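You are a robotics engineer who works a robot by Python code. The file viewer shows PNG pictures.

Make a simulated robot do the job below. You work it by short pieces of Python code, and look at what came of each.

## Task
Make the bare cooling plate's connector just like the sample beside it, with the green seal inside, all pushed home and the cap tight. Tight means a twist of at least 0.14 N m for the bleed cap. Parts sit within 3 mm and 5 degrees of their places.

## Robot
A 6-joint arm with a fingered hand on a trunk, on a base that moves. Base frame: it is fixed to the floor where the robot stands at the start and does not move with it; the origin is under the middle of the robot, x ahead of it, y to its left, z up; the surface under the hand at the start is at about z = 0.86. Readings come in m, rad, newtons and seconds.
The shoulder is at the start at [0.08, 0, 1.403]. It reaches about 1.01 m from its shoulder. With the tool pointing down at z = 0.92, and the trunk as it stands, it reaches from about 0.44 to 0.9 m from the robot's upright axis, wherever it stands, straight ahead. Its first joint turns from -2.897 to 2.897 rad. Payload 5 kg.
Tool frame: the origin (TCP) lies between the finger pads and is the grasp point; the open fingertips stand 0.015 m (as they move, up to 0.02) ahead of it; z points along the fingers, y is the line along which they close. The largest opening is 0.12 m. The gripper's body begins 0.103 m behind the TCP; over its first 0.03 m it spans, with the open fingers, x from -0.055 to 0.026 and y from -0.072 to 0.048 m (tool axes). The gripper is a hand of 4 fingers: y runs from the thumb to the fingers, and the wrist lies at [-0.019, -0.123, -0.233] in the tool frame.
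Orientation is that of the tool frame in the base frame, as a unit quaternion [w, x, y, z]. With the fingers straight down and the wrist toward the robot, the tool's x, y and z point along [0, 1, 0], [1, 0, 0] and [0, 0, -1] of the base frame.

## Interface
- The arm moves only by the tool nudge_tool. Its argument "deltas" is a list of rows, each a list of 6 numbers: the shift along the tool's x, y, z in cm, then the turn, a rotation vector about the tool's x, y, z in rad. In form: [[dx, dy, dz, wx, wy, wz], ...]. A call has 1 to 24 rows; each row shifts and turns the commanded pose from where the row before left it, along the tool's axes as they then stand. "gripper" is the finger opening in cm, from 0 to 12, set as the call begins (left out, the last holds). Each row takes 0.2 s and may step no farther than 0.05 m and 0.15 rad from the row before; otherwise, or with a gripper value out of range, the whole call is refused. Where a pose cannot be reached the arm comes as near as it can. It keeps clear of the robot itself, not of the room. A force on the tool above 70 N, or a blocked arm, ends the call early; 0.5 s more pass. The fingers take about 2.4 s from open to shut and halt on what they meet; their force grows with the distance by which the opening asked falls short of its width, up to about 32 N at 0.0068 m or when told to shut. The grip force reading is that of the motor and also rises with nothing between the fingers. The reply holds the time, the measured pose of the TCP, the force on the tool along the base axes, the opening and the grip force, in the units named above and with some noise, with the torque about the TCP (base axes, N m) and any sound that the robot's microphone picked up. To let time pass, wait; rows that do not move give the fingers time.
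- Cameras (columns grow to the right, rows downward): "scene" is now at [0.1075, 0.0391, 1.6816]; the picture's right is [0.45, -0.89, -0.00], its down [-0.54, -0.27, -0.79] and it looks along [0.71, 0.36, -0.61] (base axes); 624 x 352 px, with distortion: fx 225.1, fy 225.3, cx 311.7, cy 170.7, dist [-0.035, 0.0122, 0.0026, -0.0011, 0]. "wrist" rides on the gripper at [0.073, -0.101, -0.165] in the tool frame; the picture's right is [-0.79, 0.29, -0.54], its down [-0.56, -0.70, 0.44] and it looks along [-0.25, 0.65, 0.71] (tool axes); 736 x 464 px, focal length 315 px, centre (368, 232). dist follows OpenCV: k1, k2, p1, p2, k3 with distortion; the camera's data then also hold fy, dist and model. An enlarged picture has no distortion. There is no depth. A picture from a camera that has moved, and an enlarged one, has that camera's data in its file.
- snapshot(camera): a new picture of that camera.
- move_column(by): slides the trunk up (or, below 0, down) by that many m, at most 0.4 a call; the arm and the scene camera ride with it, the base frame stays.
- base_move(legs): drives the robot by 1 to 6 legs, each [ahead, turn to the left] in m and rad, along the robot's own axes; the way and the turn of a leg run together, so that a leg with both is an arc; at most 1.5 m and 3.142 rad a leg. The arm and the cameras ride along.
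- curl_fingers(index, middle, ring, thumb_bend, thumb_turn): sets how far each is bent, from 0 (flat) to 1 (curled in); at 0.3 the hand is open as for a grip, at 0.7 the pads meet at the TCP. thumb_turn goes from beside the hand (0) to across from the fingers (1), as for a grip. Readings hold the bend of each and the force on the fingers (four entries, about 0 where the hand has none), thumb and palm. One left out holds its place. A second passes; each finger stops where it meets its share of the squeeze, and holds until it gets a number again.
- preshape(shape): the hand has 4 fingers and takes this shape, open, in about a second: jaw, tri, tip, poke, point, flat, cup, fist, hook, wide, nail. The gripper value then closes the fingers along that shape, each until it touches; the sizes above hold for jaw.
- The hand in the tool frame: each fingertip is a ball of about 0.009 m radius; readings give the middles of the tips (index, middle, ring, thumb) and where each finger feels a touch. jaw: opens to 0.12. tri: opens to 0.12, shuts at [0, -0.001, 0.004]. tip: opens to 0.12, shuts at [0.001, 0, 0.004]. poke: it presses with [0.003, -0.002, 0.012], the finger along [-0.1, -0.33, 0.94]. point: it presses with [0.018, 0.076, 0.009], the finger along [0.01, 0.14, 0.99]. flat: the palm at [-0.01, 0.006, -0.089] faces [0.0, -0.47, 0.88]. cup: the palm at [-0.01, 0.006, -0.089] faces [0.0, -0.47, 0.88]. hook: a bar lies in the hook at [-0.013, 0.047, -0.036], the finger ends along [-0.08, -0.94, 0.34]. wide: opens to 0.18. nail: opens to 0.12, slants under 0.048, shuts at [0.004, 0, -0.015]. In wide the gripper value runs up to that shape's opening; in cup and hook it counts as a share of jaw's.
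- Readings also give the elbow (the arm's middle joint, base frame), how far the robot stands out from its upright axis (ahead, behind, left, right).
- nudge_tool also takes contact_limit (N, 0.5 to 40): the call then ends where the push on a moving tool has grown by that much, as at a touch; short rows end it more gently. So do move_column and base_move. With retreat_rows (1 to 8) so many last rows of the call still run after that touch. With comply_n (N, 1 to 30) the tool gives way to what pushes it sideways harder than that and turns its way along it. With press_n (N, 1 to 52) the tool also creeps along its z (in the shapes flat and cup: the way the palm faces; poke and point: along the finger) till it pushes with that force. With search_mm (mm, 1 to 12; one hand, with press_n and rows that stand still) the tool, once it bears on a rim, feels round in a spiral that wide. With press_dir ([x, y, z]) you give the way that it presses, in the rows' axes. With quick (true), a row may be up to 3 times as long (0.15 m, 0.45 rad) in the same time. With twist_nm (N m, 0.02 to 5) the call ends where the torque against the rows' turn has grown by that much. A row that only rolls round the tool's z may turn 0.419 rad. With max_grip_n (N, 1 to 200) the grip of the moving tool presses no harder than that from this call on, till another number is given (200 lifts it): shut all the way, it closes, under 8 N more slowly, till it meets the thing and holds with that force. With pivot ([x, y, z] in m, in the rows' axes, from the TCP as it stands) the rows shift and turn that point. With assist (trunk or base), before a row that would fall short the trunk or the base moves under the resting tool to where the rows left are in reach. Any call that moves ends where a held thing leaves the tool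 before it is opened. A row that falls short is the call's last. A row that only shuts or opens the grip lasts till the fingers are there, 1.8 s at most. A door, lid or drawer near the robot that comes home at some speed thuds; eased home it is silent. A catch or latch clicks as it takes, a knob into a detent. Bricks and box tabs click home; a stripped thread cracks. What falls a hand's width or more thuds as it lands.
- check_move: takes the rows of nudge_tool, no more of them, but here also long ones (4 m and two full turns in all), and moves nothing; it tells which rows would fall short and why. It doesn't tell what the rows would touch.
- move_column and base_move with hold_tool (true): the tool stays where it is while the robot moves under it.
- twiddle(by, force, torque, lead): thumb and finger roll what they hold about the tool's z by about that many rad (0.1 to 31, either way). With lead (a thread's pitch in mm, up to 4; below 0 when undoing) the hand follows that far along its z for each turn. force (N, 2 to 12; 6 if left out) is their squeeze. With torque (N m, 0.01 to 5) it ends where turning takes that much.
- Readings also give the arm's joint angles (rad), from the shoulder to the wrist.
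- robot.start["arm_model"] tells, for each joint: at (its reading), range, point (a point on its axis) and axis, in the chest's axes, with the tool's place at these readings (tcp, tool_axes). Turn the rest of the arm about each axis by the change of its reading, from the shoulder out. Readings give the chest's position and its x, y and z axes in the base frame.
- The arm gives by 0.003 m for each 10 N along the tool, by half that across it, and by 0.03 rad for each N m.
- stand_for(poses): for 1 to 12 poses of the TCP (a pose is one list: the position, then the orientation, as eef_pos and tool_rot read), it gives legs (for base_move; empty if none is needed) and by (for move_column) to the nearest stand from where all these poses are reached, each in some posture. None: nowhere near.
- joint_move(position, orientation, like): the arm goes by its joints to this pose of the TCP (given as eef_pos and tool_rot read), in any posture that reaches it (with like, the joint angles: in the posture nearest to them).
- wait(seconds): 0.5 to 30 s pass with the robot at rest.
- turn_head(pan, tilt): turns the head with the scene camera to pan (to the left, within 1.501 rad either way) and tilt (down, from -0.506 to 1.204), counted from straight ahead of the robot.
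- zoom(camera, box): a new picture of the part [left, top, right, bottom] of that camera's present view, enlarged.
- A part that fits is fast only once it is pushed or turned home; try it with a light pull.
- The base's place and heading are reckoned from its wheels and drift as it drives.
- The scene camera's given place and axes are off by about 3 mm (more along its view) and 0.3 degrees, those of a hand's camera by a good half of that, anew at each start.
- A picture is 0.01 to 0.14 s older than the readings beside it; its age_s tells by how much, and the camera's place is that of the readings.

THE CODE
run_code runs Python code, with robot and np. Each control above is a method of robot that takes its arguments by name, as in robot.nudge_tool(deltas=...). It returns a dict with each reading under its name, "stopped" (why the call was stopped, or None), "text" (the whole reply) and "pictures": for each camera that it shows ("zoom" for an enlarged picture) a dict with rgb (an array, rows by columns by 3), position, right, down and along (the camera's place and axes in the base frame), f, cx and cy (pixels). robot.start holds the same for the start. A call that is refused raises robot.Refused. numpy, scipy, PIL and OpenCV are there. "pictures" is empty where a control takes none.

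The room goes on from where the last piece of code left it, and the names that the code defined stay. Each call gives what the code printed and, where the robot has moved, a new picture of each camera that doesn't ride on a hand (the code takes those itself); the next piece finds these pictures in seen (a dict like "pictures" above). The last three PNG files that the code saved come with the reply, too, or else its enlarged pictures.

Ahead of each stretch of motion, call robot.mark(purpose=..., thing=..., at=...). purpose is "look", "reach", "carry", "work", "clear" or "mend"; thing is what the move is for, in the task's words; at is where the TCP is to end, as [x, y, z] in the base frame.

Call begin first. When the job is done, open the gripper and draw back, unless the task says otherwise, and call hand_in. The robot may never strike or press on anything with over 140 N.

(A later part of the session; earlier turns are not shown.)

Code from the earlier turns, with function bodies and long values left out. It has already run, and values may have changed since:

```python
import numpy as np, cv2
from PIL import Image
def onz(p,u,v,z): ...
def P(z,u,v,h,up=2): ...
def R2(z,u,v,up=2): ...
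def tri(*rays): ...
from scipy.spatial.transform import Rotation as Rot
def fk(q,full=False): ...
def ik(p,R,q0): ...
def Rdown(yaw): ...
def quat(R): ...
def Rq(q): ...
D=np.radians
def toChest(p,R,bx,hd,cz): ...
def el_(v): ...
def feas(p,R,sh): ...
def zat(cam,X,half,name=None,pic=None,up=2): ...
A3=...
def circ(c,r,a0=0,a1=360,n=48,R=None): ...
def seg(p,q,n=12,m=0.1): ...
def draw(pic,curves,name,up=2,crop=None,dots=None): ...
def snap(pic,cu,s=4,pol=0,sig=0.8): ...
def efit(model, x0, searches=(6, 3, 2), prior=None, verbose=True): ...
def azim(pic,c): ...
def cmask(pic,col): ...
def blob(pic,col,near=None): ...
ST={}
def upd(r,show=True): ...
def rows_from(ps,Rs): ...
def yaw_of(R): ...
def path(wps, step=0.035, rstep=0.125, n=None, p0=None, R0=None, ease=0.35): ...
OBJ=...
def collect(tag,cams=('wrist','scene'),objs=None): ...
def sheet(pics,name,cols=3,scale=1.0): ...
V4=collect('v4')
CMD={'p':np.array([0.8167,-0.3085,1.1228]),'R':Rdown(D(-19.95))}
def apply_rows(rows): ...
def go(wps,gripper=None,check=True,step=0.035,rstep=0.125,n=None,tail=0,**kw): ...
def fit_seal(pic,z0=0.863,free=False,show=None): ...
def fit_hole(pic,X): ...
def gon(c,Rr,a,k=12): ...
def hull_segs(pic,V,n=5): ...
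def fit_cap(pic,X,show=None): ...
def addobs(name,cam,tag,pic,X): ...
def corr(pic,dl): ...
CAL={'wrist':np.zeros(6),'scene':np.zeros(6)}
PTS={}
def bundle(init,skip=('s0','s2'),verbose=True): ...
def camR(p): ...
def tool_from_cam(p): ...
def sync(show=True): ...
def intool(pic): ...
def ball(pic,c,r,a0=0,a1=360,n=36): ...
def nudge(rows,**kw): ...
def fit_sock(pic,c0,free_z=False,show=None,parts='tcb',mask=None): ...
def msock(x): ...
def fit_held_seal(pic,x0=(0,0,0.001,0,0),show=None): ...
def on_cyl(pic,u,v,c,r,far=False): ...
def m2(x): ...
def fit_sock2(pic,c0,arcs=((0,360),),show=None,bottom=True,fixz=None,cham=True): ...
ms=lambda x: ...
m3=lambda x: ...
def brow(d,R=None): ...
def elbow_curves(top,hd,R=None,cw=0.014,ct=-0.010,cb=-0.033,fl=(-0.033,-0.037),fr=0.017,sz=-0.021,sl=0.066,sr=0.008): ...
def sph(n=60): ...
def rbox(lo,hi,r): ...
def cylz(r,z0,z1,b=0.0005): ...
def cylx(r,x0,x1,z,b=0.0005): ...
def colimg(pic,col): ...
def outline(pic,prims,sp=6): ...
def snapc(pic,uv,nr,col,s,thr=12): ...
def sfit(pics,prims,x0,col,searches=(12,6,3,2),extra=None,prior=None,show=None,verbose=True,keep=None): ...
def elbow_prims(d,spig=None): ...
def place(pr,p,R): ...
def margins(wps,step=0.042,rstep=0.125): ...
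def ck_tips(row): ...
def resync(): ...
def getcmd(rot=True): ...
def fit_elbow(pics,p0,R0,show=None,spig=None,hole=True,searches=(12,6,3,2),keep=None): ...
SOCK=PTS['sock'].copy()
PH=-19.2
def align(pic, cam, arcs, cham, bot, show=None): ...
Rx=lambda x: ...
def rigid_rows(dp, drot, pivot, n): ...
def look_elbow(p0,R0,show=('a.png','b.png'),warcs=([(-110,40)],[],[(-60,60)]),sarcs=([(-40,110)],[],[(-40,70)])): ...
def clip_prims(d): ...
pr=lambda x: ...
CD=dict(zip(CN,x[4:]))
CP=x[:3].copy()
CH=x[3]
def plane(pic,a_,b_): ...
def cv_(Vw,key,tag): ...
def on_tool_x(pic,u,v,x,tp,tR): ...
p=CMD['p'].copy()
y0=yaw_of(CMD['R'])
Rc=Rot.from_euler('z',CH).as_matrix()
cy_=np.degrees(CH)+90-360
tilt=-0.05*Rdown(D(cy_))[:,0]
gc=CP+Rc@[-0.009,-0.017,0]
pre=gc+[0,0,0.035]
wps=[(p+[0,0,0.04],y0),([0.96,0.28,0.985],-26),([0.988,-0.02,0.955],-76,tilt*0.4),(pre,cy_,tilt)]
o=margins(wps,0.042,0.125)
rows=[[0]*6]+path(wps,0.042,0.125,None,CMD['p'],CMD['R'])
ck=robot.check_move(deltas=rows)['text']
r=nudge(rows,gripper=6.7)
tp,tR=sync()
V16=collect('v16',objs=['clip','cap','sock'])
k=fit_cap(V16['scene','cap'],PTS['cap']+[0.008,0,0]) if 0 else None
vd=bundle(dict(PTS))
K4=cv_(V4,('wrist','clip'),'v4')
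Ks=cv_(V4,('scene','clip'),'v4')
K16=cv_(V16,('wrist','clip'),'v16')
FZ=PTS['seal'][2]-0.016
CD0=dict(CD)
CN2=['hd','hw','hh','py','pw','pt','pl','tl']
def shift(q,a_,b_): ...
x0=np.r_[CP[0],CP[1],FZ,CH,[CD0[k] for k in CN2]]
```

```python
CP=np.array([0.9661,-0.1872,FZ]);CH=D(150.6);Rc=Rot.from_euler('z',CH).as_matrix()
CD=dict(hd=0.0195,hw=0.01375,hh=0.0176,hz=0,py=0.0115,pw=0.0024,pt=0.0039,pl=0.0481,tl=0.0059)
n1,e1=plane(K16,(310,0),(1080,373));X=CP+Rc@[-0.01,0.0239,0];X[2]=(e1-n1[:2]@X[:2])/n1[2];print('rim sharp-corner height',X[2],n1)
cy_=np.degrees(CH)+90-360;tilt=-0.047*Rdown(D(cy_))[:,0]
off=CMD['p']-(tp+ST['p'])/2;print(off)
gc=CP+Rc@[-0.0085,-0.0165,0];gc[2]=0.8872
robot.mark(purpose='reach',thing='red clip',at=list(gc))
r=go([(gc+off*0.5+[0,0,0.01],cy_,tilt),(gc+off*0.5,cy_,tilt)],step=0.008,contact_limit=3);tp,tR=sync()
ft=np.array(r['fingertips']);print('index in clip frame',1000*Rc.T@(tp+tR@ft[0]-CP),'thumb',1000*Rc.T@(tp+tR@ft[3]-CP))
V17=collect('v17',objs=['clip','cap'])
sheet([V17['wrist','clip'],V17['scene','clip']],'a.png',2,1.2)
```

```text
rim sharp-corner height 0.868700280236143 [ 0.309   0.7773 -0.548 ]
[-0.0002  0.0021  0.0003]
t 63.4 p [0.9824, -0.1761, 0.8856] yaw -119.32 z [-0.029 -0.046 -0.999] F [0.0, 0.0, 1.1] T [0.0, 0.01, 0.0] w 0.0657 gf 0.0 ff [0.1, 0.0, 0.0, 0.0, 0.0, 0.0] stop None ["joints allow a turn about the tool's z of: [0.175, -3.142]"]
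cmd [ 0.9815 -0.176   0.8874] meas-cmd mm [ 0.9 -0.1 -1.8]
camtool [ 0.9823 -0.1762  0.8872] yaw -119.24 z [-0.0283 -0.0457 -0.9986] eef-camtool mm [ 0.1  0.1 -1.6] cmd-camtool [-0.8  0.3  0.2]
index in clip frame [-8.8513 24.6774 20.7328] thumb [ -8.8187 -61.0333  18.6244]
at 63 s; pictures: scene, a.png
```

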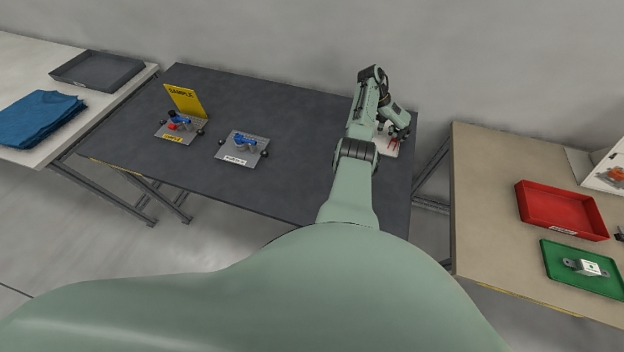

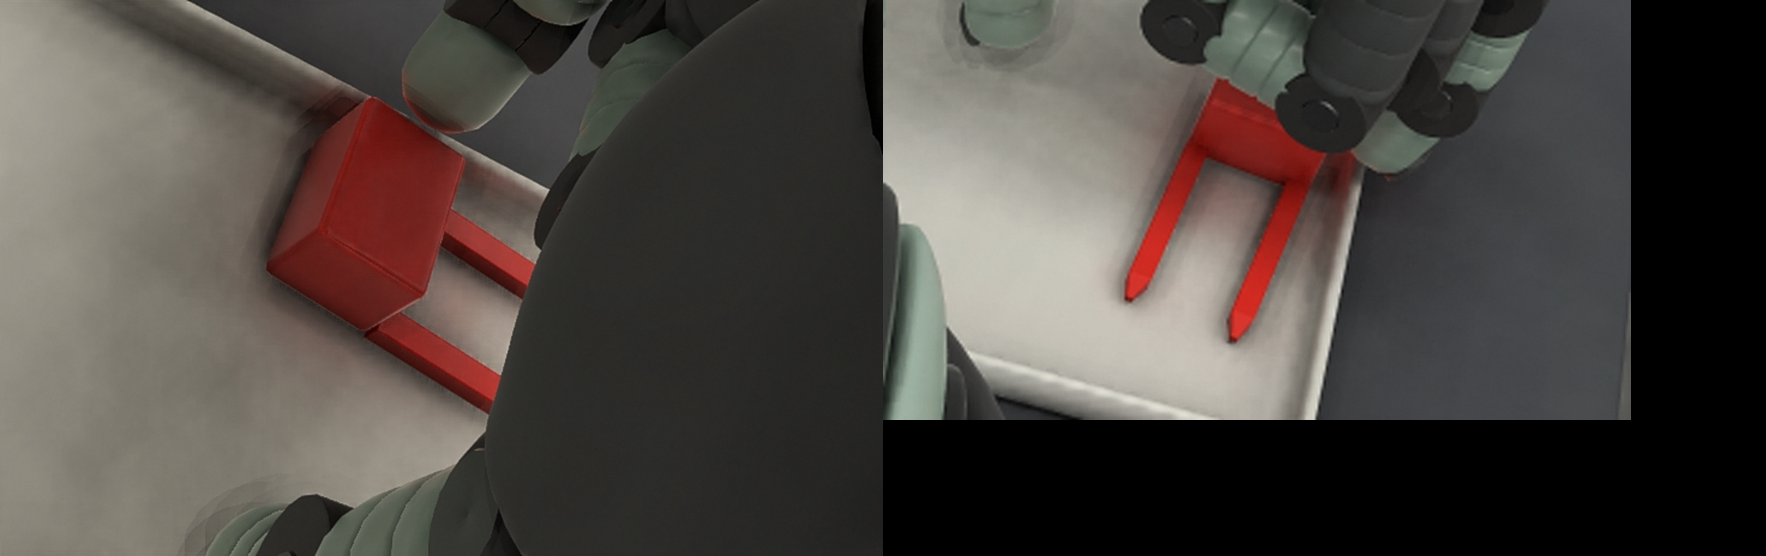

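```python
robot.mark(purpose='reach',thing='red clip',at=[0.9815,-0.176,0.886])
r=nudge([brow([0,0,-0.0015]),[0]*6,[0]*6,[0]*6],gripper=3.6);tp,tR=sync()
ft=np.array(r['fingertips']);print('index in old clip frame',1000*Rc.T@(tp+tR@ft[0]-CP),'thumb',1000*Rc.T@(tp+tR@ft[3]-CP))
OBJ['clip']=(list(CP+Rc@[0.008,-0.012,0.005]),0.045)
V18=collect('v18',objs=['clip','cap'])
sheet([V18['wrist','clip'],V18['scene','clip']],'a.png',2,1.2)
```

```text
t 64.7 p [0.9824, -0.1753, 0.887] yaw -119.32 z [-0.026 -0.045 -0.999] F [-0.2, -0.5, -0.2] T [-0.02, 0.03, 0.01] w 0.0374 gf 8.5 ff [1.7, 0.2, 0.0, 0.0, 1.7, 0.0] stop None ['mean force: [-0.23, -0.18, -0.12]', 'touch: [[0.0009, 0.0138, 0.0047], -, -, [0.002, -0.015, 0.0026]]', "joints allow a turn about the tool's z of: [0.175, -3.142]"]
camtool [ 0.9815 -0.176   0.8867] yaw -119.23 z [-0.0272 -0.0463 -0.9986] eef-camtool mm [0.9 0.7 0.3] cmd-camtool [ 0.   0.1 -0.8]
index in old clip frame [-10.6089   3.7205  21.2967] thumb [ -8.1827 -39.6531  19.768 ]
at 65 s; pictures: scene, a.png
```

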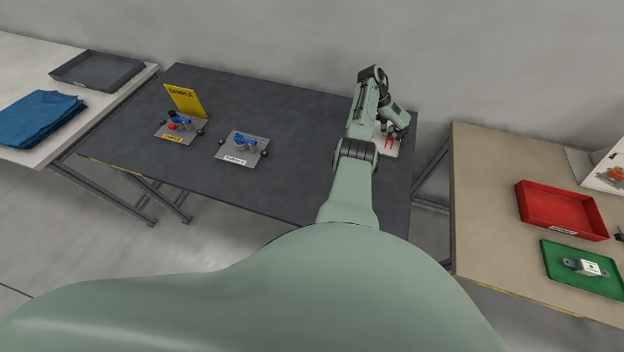

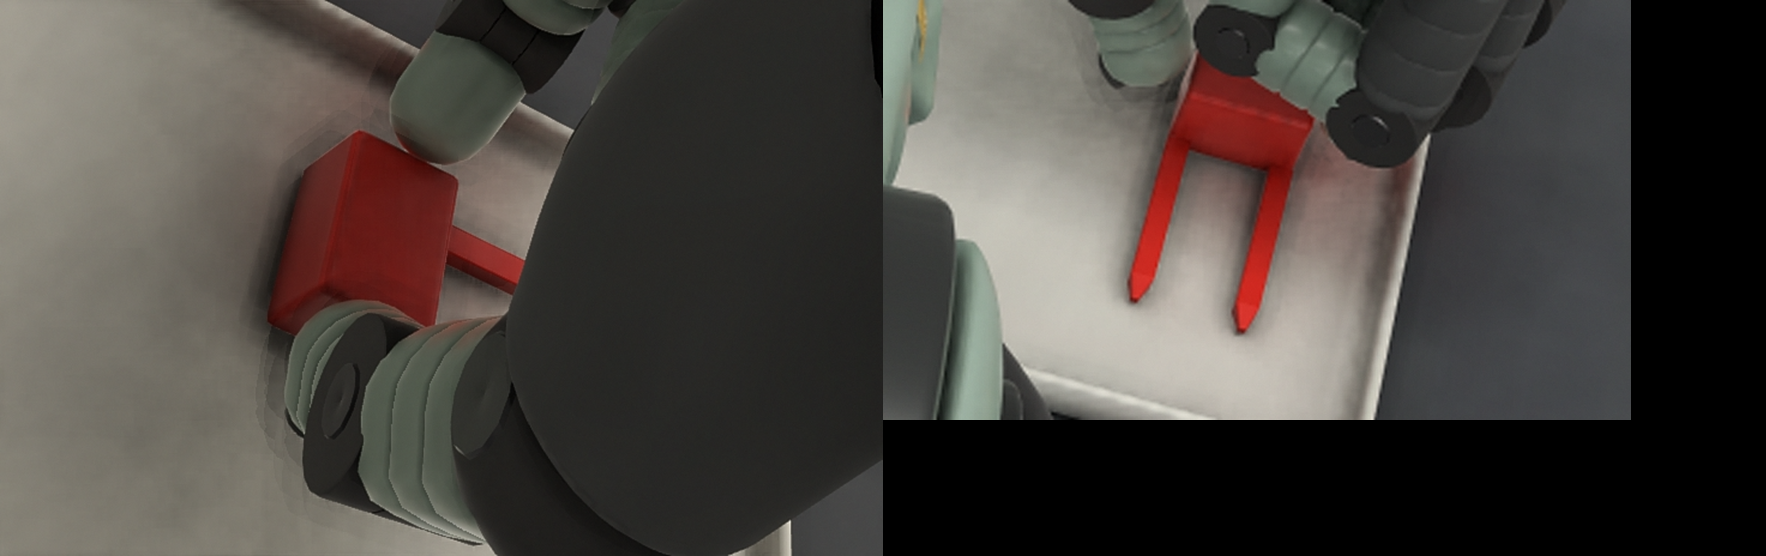

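```python
r=upd(robot.wait(seconds=0.5));print(r['fingertips'],r['bend']);tp,tR=sync()
V18=collect('v18',objs=['clip','cap'])
def fit_clip(pics,p0,R0,flat=False,show=None,searches=(14,7,3,2),keep=None,pr=(0.005,0.1)):
    PR=clip_prims(CD);Rx=lambda x:Rot.from_rotvec(x[3:]).as_matrix()@R0
    w=np.r_[[1/pr[0]]*3,[1/pr[1]]*3]
    if flat: w[2]=1e5;w[3:5]=1e4
    x0=np.r_[p0,0,0,0]
    x=sfit(pics,lambda x:place(PR,x[:3],Rx(x)),x0,'r',searches,prior=lambda x:(x-x0)*w,show=show,keep=keep)
    return x[:3],Rx(x)
qs=corr(V18['scene','clip'],CAL['scene']);qw=corr(V18['wrist','clip'],CAL['wrist'])
t1=onz(qs,(1135-883)/1.2,299/1.2,FZ+0.002);t2=onz(qs,(1242-883)/1.2,330/1.2,FZ+0.002);d=t2-t1;h0=np.arctan2(d[1],d[0])-np.pi/2
R0=Rot.from_euler('z',h0).as_matrix();p0=(t1+t2)/2-R0@[CD['pl'],0,0.002];print(p0,np.degrees(h0))
p1,R1=fit_clip([qs],p0,R0,True);print(p1,np.degrees(Rot.from_matrix(R1).as_euler('ZYX')))
p2,R2_=fit_clip([qw,qs],p1,R1,False,show=['a.png','b.png']);print(p2,np.degrees(Rot.from_matrix(R2_).as_euler('ZYX')))
ft=np.array(r['fingertips']);print('index in clip frame',1000*R2_.T@(tp+tR@ft[0]-p2),'thumb',1000*R2_.T@(tp+tR@ft[3]-p2))
```

```text
t 65.2 p [0.9824, -0.1752, 0.887] yaw -119.32 z [-0.026 -0.045 -0.999] F [-0.6, 0.5, 0.7] T [0.01, -0.01, 0.01] w 0.0366 gf 0.0 ff [0.0, 0.1, 0.0, 0.0, 0.0, 0.0] stop None ['mean force: [0.32, 0.07, 0.14]']
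[[0.001, 0.0272, 0.0056], [-0.0114, -0.0039, -0.0564], [-0.0333, -0.0077, -0.0663], [-0.0003, -0.0269, 0.003]] [0.58, 0.93, 0.95, 0.58, 1.0]
camtool [ 0.9815 -0.176   0.8867] yaw -119.23 z [-0.0272 -0.0463 -0.9986] eef-camtool mm [0.9 0.8 0.3] cmd-camtool [ 0.   0.1 -0.8]
[ 0.9745 -0.1733  0.8638] -202.59167264433623
n 116 med 0.261 rms 0.452
[ 0.9751 -0.1732  0.8638] [156.3181  -0.       0.0001]
n 182 med 0.239 rms 0.444
[ 0.974  -0.1727  0.8635] [156.6854   1.1635   0.6622]
index in clip frame [-6.7831 27.7733 18.5671] thumb [-11.0687 -26.2345  18.7959]
at 65 s; pictures: scene, a.png, b.png
```

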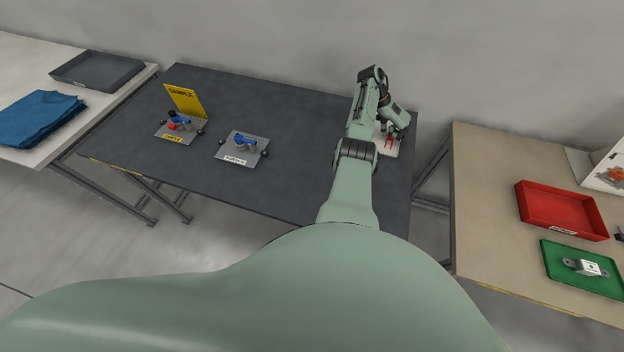

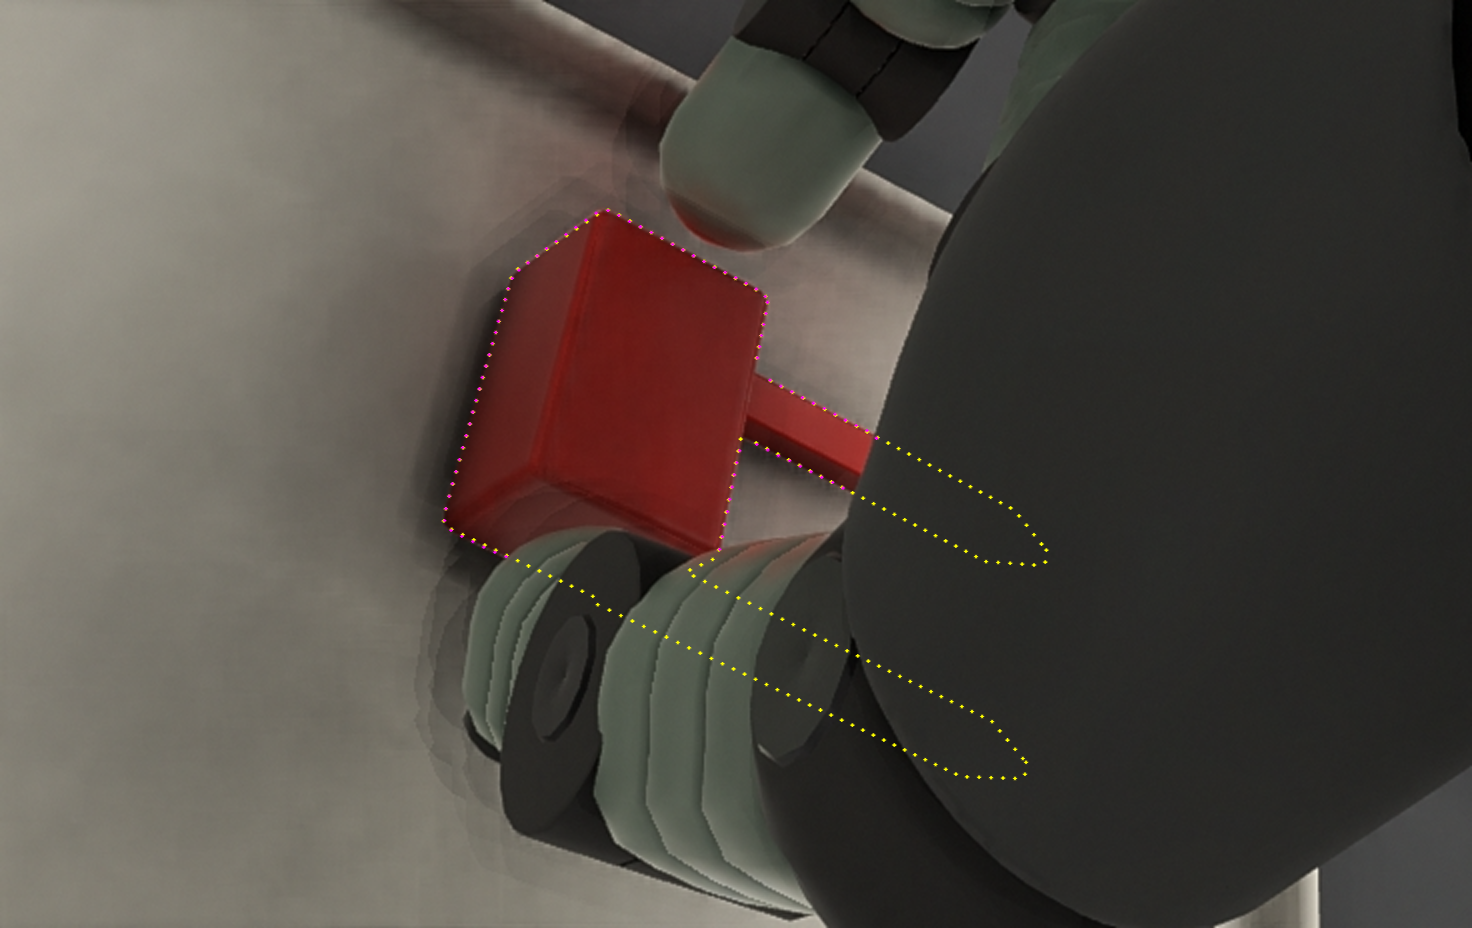

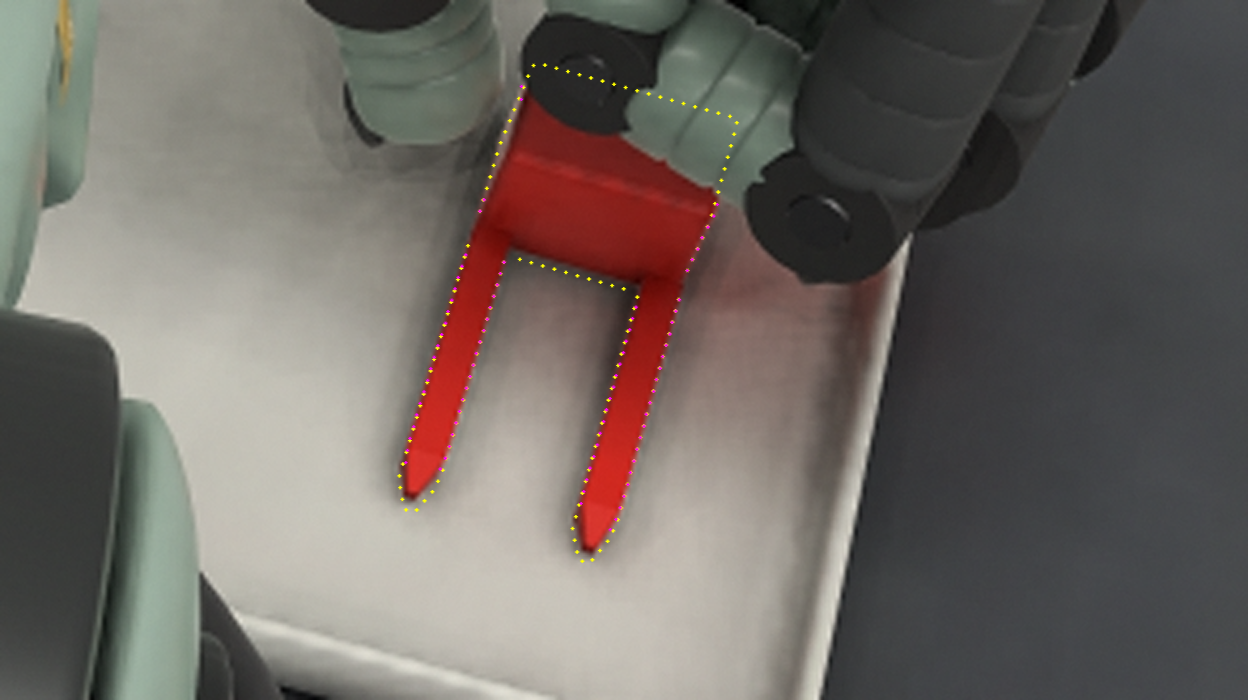

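```python
p2,R2_=fit_clip([qw],p2,Rot.from_euler('z',D(156.5)).as_matrix(),True);p2[2]=FZ
hd2=np.degrees(Rot.from_matrix(R2_).as_euler('ZYX'))[0];print(p2,hd2)
cy2=hd2+90-360-1.5;tilt2=-0.047*Rdown(D(cy2))[:,0];Rg=Rot.from_rotvec(tilt2).as_matrix()@Rdown(D(cy2))
g=p2+R2_@[-0.0095,0,0.0118]-Rg@[0.0007,-0.001,0.0042];print(g)
robot.mark(purpose='reach',thing='red clip',at=list(g))
r=go([(g,cy2,tilt2)],n=4,contact_limit=3);tp,tR=sync()
ft=np.array(r['fingertips']);print('index in clip frame',1000*R2_.T@(tp+tR@ft[0]-p2),'thumb',1000*R2_.T@(tp+tR@ft[3]-p2))
if not r['stopped'] and (tp+tR@ft[0]-p2)[2]<0.0135:
    r=nudge([[0]*6]*5,gripper=0,max_grip_n=22);print(r['fingertips']);tp,tR=sync()
V19=collect('v19',objs=['clip','cap'])
qw=corr(V19['wrist','clip'],CAL['wrist']);qs=corr(V19['scene','clip'],CAL['scene'])
p3,R3=fit_clip([qw],p2,R2_,False,show=['a.png']);print(p3,np.degrees(Rot.from_matrix(R3).as_euler('ZYX')))
p4,R4=fit_clip([qs],p3,Rot.from_euler('z',D(hd2)).as_matrix(),True,show=['b.png']);print(p4,np.degrees(Rot.from_matrix(R4).as_euler('ZYX')))
```

```text
n 96 med 0.313 rms 0.522
[ 0.9738 -0.1725  0.8638] 156.35531771245283
[ 0.9816 -0.1768  0.8798]
t 66.2 p [0.9808, -0.177, 0.8801] yaw -115.18 z [-0.02  -0.043 -0.999] F [-0.3, -0.1, 3.4] T [0.05, -0.01, -0.01] w 0.0356 gf 0.1 ff [0.1, 0.0, 0.0, 0.0, 2.2, 0.0] stop None ['touch: [-, -, -, [0.0041, -0.0319, 0.0154]]', "joints allow a turn about the tool's z of: [0.175, -2.967]"]
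cmd [ 0.9816 -0.1768  0.8798] meas-cmd mm [-0.8 -0.2  0.3]
camtool [ 0.9828 -0.1761  0.8811] yaw -115.12 z [-0.0207 -0.0457 -0.9987] eef-camtool mm [-2.  -0.9 -1. ] cmd-camtool [-1.2 -0.6 -1.2]
index in clip frame [-9.3371 27.1204 13.63  ] thumb [-10.2534 -28.0152  13.064 ]
n 87 med 0.128 rms 0.278
[ 0.9762 -0.1709  0.8643] [156.5312   0.1783  -0.0452]
n 116 med 0.236 rms 0.44
[ 0.9747 -0.1729  0.8643] [156.3537  -0.0001   0.0001]
at 66 s; pictures: scene, a.png, b.png
```

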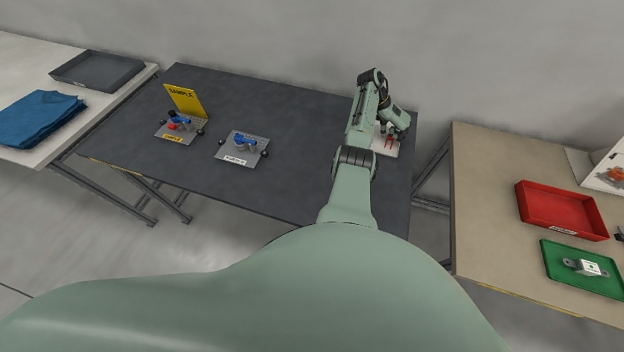

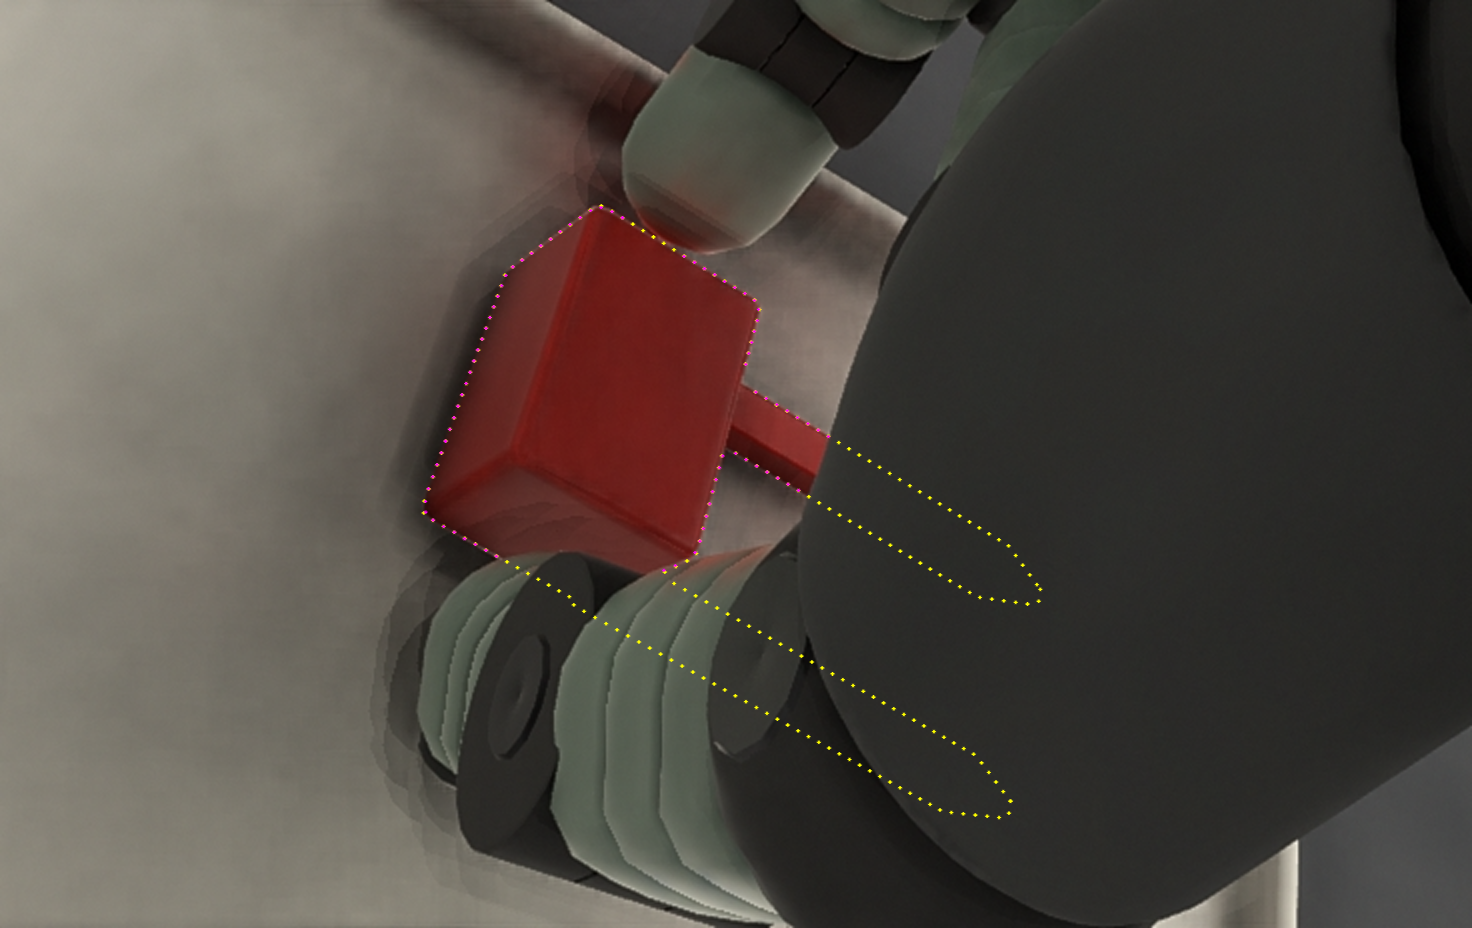

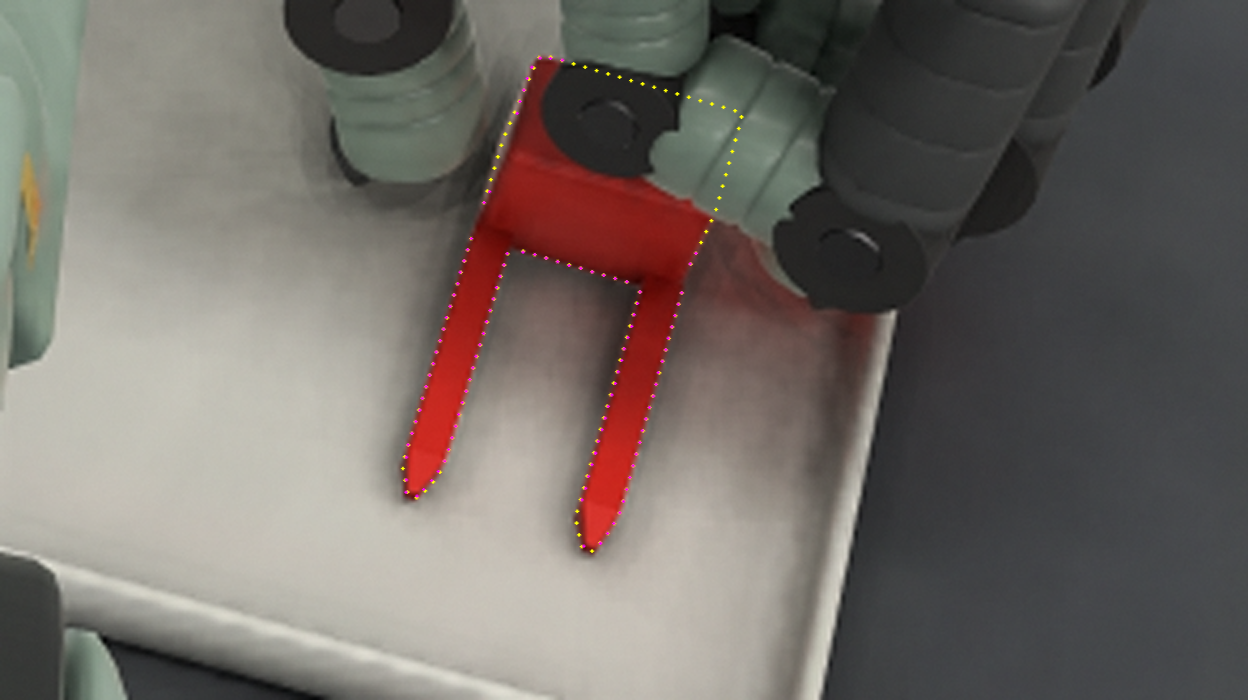

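```python
print('index',1000*R3.T@(tp+tR@ft[0]-p3),'thumb',1000*R3.T@(tp+tR@ft[3]-p3))
kT=tR.T@(p3-tp);kR=tR.T@R3
robot.mark(purpose='reach',thing='red clip',at=[0.9816,-0.1768,0.881])
r=nudge([brow([0,0,0.0009])]+[[0]*6]*4,gripper=0,max_grip_n=22);print(r['fingertips']);tp,tR=sync()
V20=collect('v20',objs=['clip','cap'])
V20['held']=zat('wrist',tp+tR@[-0.004,0,0.008],0.028)
def held_clip(pic,show=None):
    global kT,kR
    kT,kR=fit_clip([intool(pic)],kT,kR,False,show=[show] if show else None,pr=(0.002,0.1))
    print('clip in tool',(1000*kT).round(2),'axes x',kR[:,0],'z',kR[:,2],'tip',(1000*(kT+kR@[CD['pl'],0,0.002])).round(2))
held_clip(V20['held'],'a.png')
Rw=tR@kR;print('world',np.degrees(Rot.from_matrix(Rw).as_euler('ZYX')))
ft=np.array(r['fingertips']);print('index',1000*kR.T@(ft[0]-kT),'thumb',1000*kR.T@(ft[3]-kT))
qs=corr(V20['scene','clip'],CAL['scene'])
p4,R4=fit_clip([qs],p4,R4,True,show=['b.png']);print(p4,np.degrees(Rot.from_matrix(R4).as_euler('ZYX')))
```

```text
index [-7.7255 29.5674 13.1263] thumb [ -8.8093 -25.5647  12.5135]
t 68.2 p [0.9821, -0.1767, 0.8811] yaw -115.07 z [-0.023 -0.046 -0.999] F [0.0, -0.2, 0.4] T [-0.01, 0.01, -0.01] w 0.0228 gf 22.5 ff [20.5, 0.0, 0.0, 0.0, 20.6, 0.0] stop None ['mean force: [0.26, -0.07, 0.06]', 'touch: [[0.0038, 0.0128, 0.0049], -, -, [0.0018, -0.0149, 0.002]]', "joints allow a turn about the tool's z of: [0.175, -2.967]"]
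[[0.0052, 0.0178, 0.0042], [-0.0114, -0.0035, -0.0691], [-0.0328, -0.0055, -0.0778], [-0.0003, -0.0212, 0.0037]]
camtool [ 0.9806 -0.177   0.8817] yaw -115.09 z [-0.0217 -0.0461 -0.9987] eef-camtool mm [ 1.5  0.3 -0.6] cmd-camtool [ 1.   0.3 -1. ]
n 126 med 0.224 rms 0.407
clip in tool [-5.86 -2.   15.77] axes x [-0.9887  0.1482  0.0233] z [-0.0155  0.0535 -0.9984] tip [-53.45   5.23  14.89]
world [163.4963   0.8953  -0.0108]
index [-8.2693 20.6193 12.4367] thumb [ -8.6236 -18.7396  10.9358]
n 97 med 0.57 rms 0.776
[ 0.9767 -0.174   0.8643] [163.3559  -0.       0.0002]
at 68 s; pictures: scene, a.png, b.png
```

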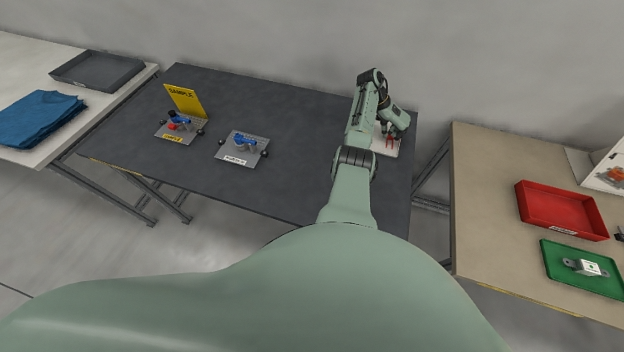

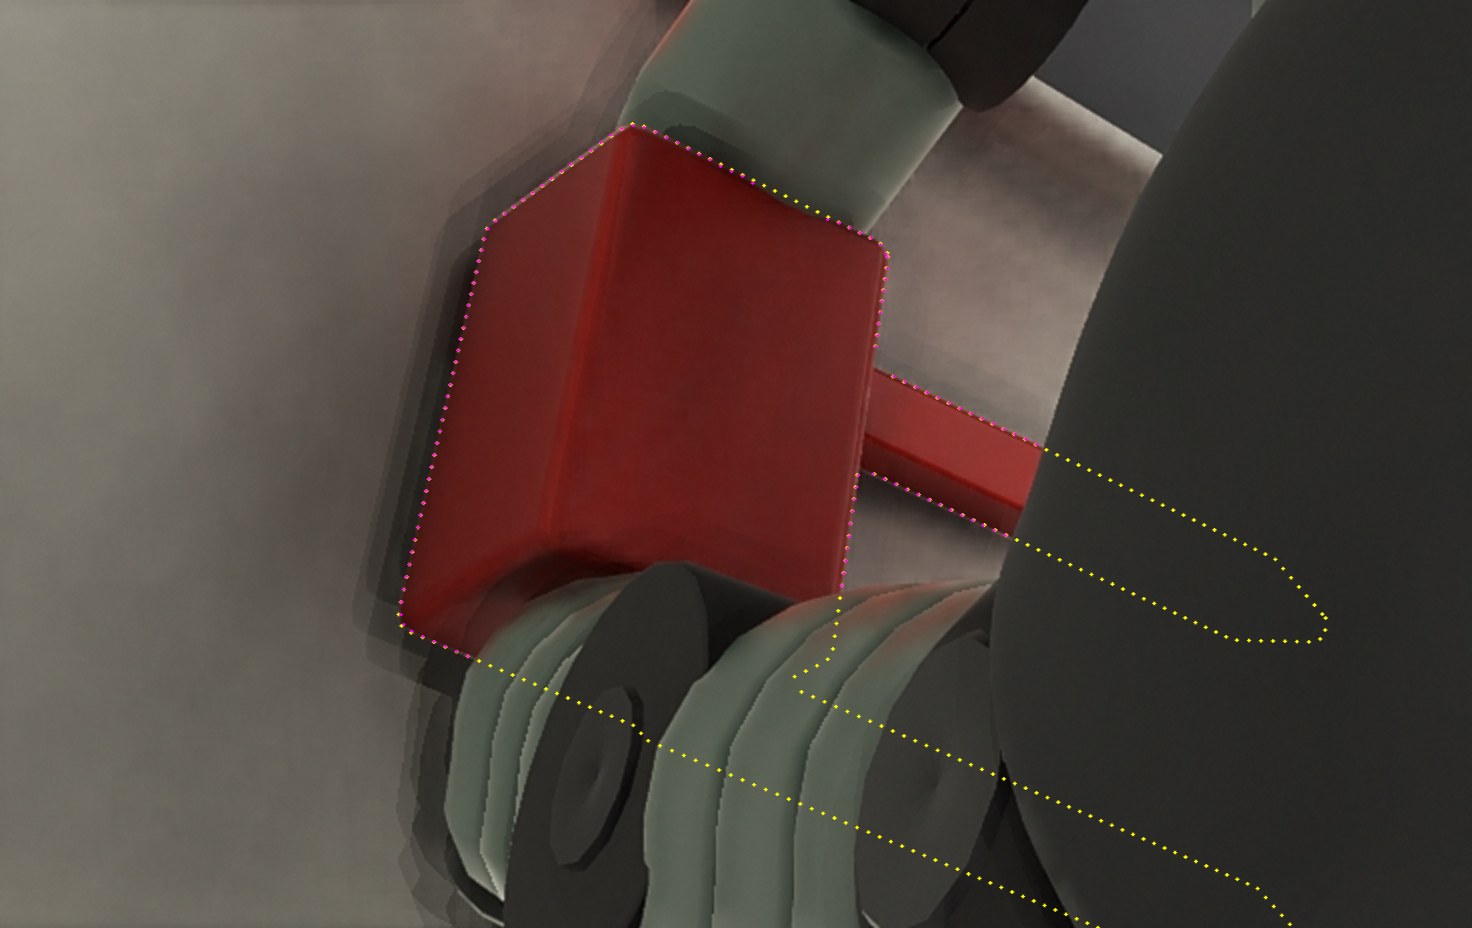

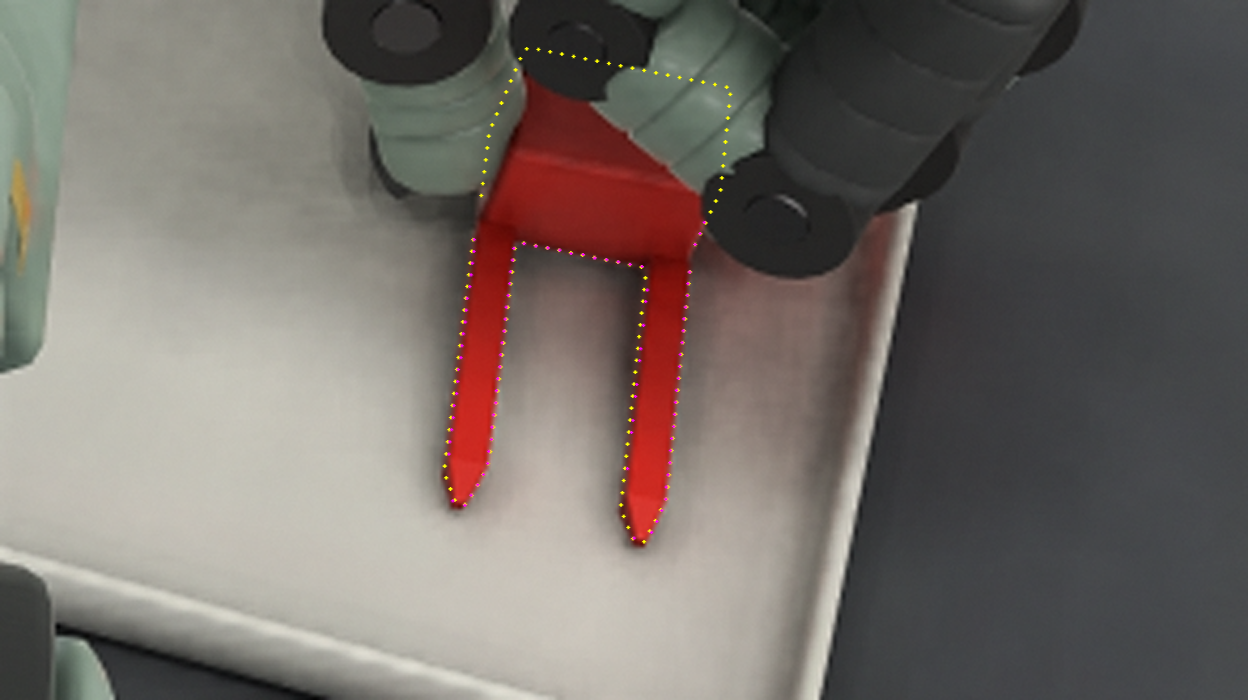

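```python
SOCK=PTS['sock'].copy();Rp=Rot.from_euler('z',D(PH)).as_matrix()
def tool_for_clip(pc_,Rc_=None):
    Rc_=Rp if Rc_ is None else Rc_
    R=Rc_@kR.T;return SOCK+Rp@np.array(pc_)-R@kT,R
def wp(p,R,near):
    y=yaw_of(R);y+=360*round((near-y)/360);return (p,y,Rot.from_matrix(R@Rdown(D(y)).T).as_rotvec())
getcmd()
gp,gR=tool_for_clip([-0.080,0,-0.0112]);W_end=wp(gp,gR,60);print(W_end)
p=CMD['p'].copy();W0_=wp(p+[0,0.002,0.03],CMD['R'],-115)
wps=[W0_,([0.975,-0.06,0.935],-72,W0_[2]*0.5),([0.90,0.22,0.945],12,W_end[2]*0.4),(gp+Rp@[-0.012,-0.035,0.012],W_end[1]-7,W_end[2]),W_end]
rows=path(wps[:3],0.035,0.12,None,CMD['p'],CMD['R'])
try:
    o=margins(wps,0.04,0.14);print(o[::3])
except Exception as e: print(e)
```

```text
true cmd [ 0.9816 -0.1766  0.8814] yaw -115.14 z [-0.0201 -0.0428 -0.9989] was off mm [-0.1 -0.1 -0.6]
(array([0.8609, 0.4477, 0.9149]), np.float64(62.26419202326245), array([ 0.0401, -0.0386, -0.0004]))
24 rows; max d 0.704 max bend 1.87 min elbow z 0.940
[[   0.9815   -0.1707    0.9164 -114.285     0.7039    1.8599    1.0957]
 [   0.9786   -0.1129    0.9309  -91.9839    0.6372    1.8477    1.038 ]
 [   0.9741   -0.0511    0.9356  -68.9526    0.5776    1.7927    1.0013]
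 [   0.9604    0.0211    0.94    -45.0866    0.5209    1.7597    0.9745]
 [   0.9372    0.1003    0.9433  -20.7853    0.474     1.7535    0.9562]
 [   0.9099    0.1865    0.9449    3.2866    0.4463    1.7625    0.9463]
 [   0.8767    0.2837    0.9427   26.5845    0.4373    1.7652    0.9414]
 [   0.8413    0.3889    0.9318   48.6237    0.4533    1.7318    0.9416]]
at 68 s; pictures: scene
```

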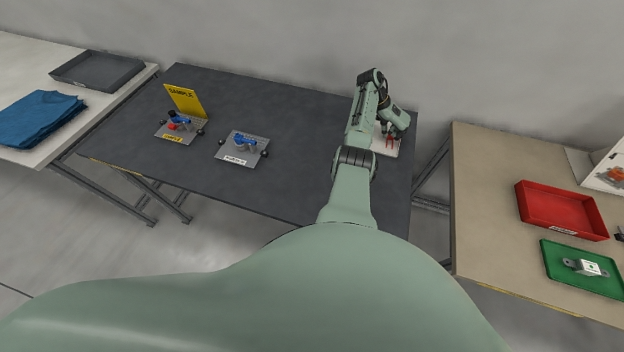

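```python
robot.mark(purpose='carry',thing='red clip',at=list(gp))
r=upd(robot.move_column(by=0.04));getcmd();tp,tR=sync()
held_clip(zat('wrist',tp+tR@[-0.004,0,0.008],0.028))
gp,gR=tool_for_clip([-0.080,0,-0.0112]);W_end=wp(gp,gR,60);print(W_end)
W0_=wp(CMD['p'],CMD['R'],-115)
wps=[([0.978,-0.06,0.94],-72,W0_[2]*0.5),([0.905,0.22,0.95],12,W_end[2]*0.4),(gp+Rp@[-0.010,-0.035,0.012],W_end[1]-7,W_end[2]),W_end]
o=margins(wps,0.04,0.14);assert np.nanmax(o[:,5])<1.95
r=go(wps,step=0.04,rstep=0.14);print(r['fingertips'],r['elbow']);tp,tR=sync()
V21={'wrist':robot.snapshot(camera='wrist')['pictures']['wrist']}
V21['held']=zat('wrist',tp+tR@[-0.004,0,0.008],0.028);held_clip(V21['held'])
V21['s']=zat('scene',SOCK+Rp@[-0.04,0,0],0.06)
sheet([V21['wrist'],V21['s'],V21['held']],'a.png',2,1.2)
```

```text
t 69.3 p [0.9829, -0.1752, 0.9199] yaw -115.07 z [-0.023 -0.046 -0.999] F [0.6, 0.4, -0.8] T [0.01, 0.01, -0.04] w 0.0224 gf 21.8 ff [20.7, 0.0, 0.1, 0.0, 20.7, 0.0] stop None ['touch: [[0.0008, 0.0127, 0.004], -, -, [0.0022, -0.0151, 0.0026]]']
true cmd [ 0.9815 -0.1761  0.921 ] yaw -115.14 z [-0.02   -0.0427 -0.9989] was off mm [  0.1  -0.6 -39.6]
camtool [ 0.9814 -0.1751  0.9203] yaw -115.14 z [-0.0222 -0.0458 -0.9987] eef-camtool mm [ 1.5 -0.1 -0.4] cmd-camtool [ 0.1 -1.   0.7]
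n 118 med 0.159 rms 0.382
clip in tool [-6.55 -3.07 15.82] axes x [-0.9999 -0.0006  0.014 ] z [-0.014   0.0407 -0.9991] tip [-54.68  -3.02  14.5 ]
(array([0.8602, 0.4484, 0.9149]), np.float64(70.83160398482288), array([ 0.0338, -0.0266, -0.0003]))
24 rows; max d 0.695 max bend 1.79 min elbow z 0.975
t 75.2 p [0.8619, 0.4486, 0.9156] yaw 70.66 z [ 0.028  0.034 -0.999] F [-0.2, 0.8, 0.6] T [0.03, -0.03, 0.0] w 0.0225 gf 22.3 ff [20.8, 0.1, 0.0, 0.0, 20.7, 0.0] stop None ['touch: [[0.0007, 0.0133, 0.0043], -, -, [0.0004, -0.0146, 0.0026]]', "joints allow a turn about the tool's z of: [2.094, -0.873]"]
cmd [0.8602 0.4484 0.9149] meas-cmd mm [1.7 0.2 0.7]
[[0.0009, 0.0186, 0.0047], [-0.0108, -0.0029, -0.0697], [-0.0331, -0.0052, -0.0784], [0.0002, -0.0226, 0.0022]] [0.5445, 0.2107, 0.9963]
camtool [0.8608 0.4506 0.9145] yaw 70.82 z [ 0.0266  0.0335 -0.9991] eef-camtool mm [ 1.1 -2.   1.1] cmd-camtool [-0.6 -2.3  0.4]
n 122 med 0.169 rms 0.321
clip in tool [-7.41 -2.5  16.16] axes x [-0.9992  0.039   0.007 ] z [-0.0052  0.0463 -0.9989] tip [-55.48  -0.53  14.5 ]
at 75 s; pictures: scene, a.png
```

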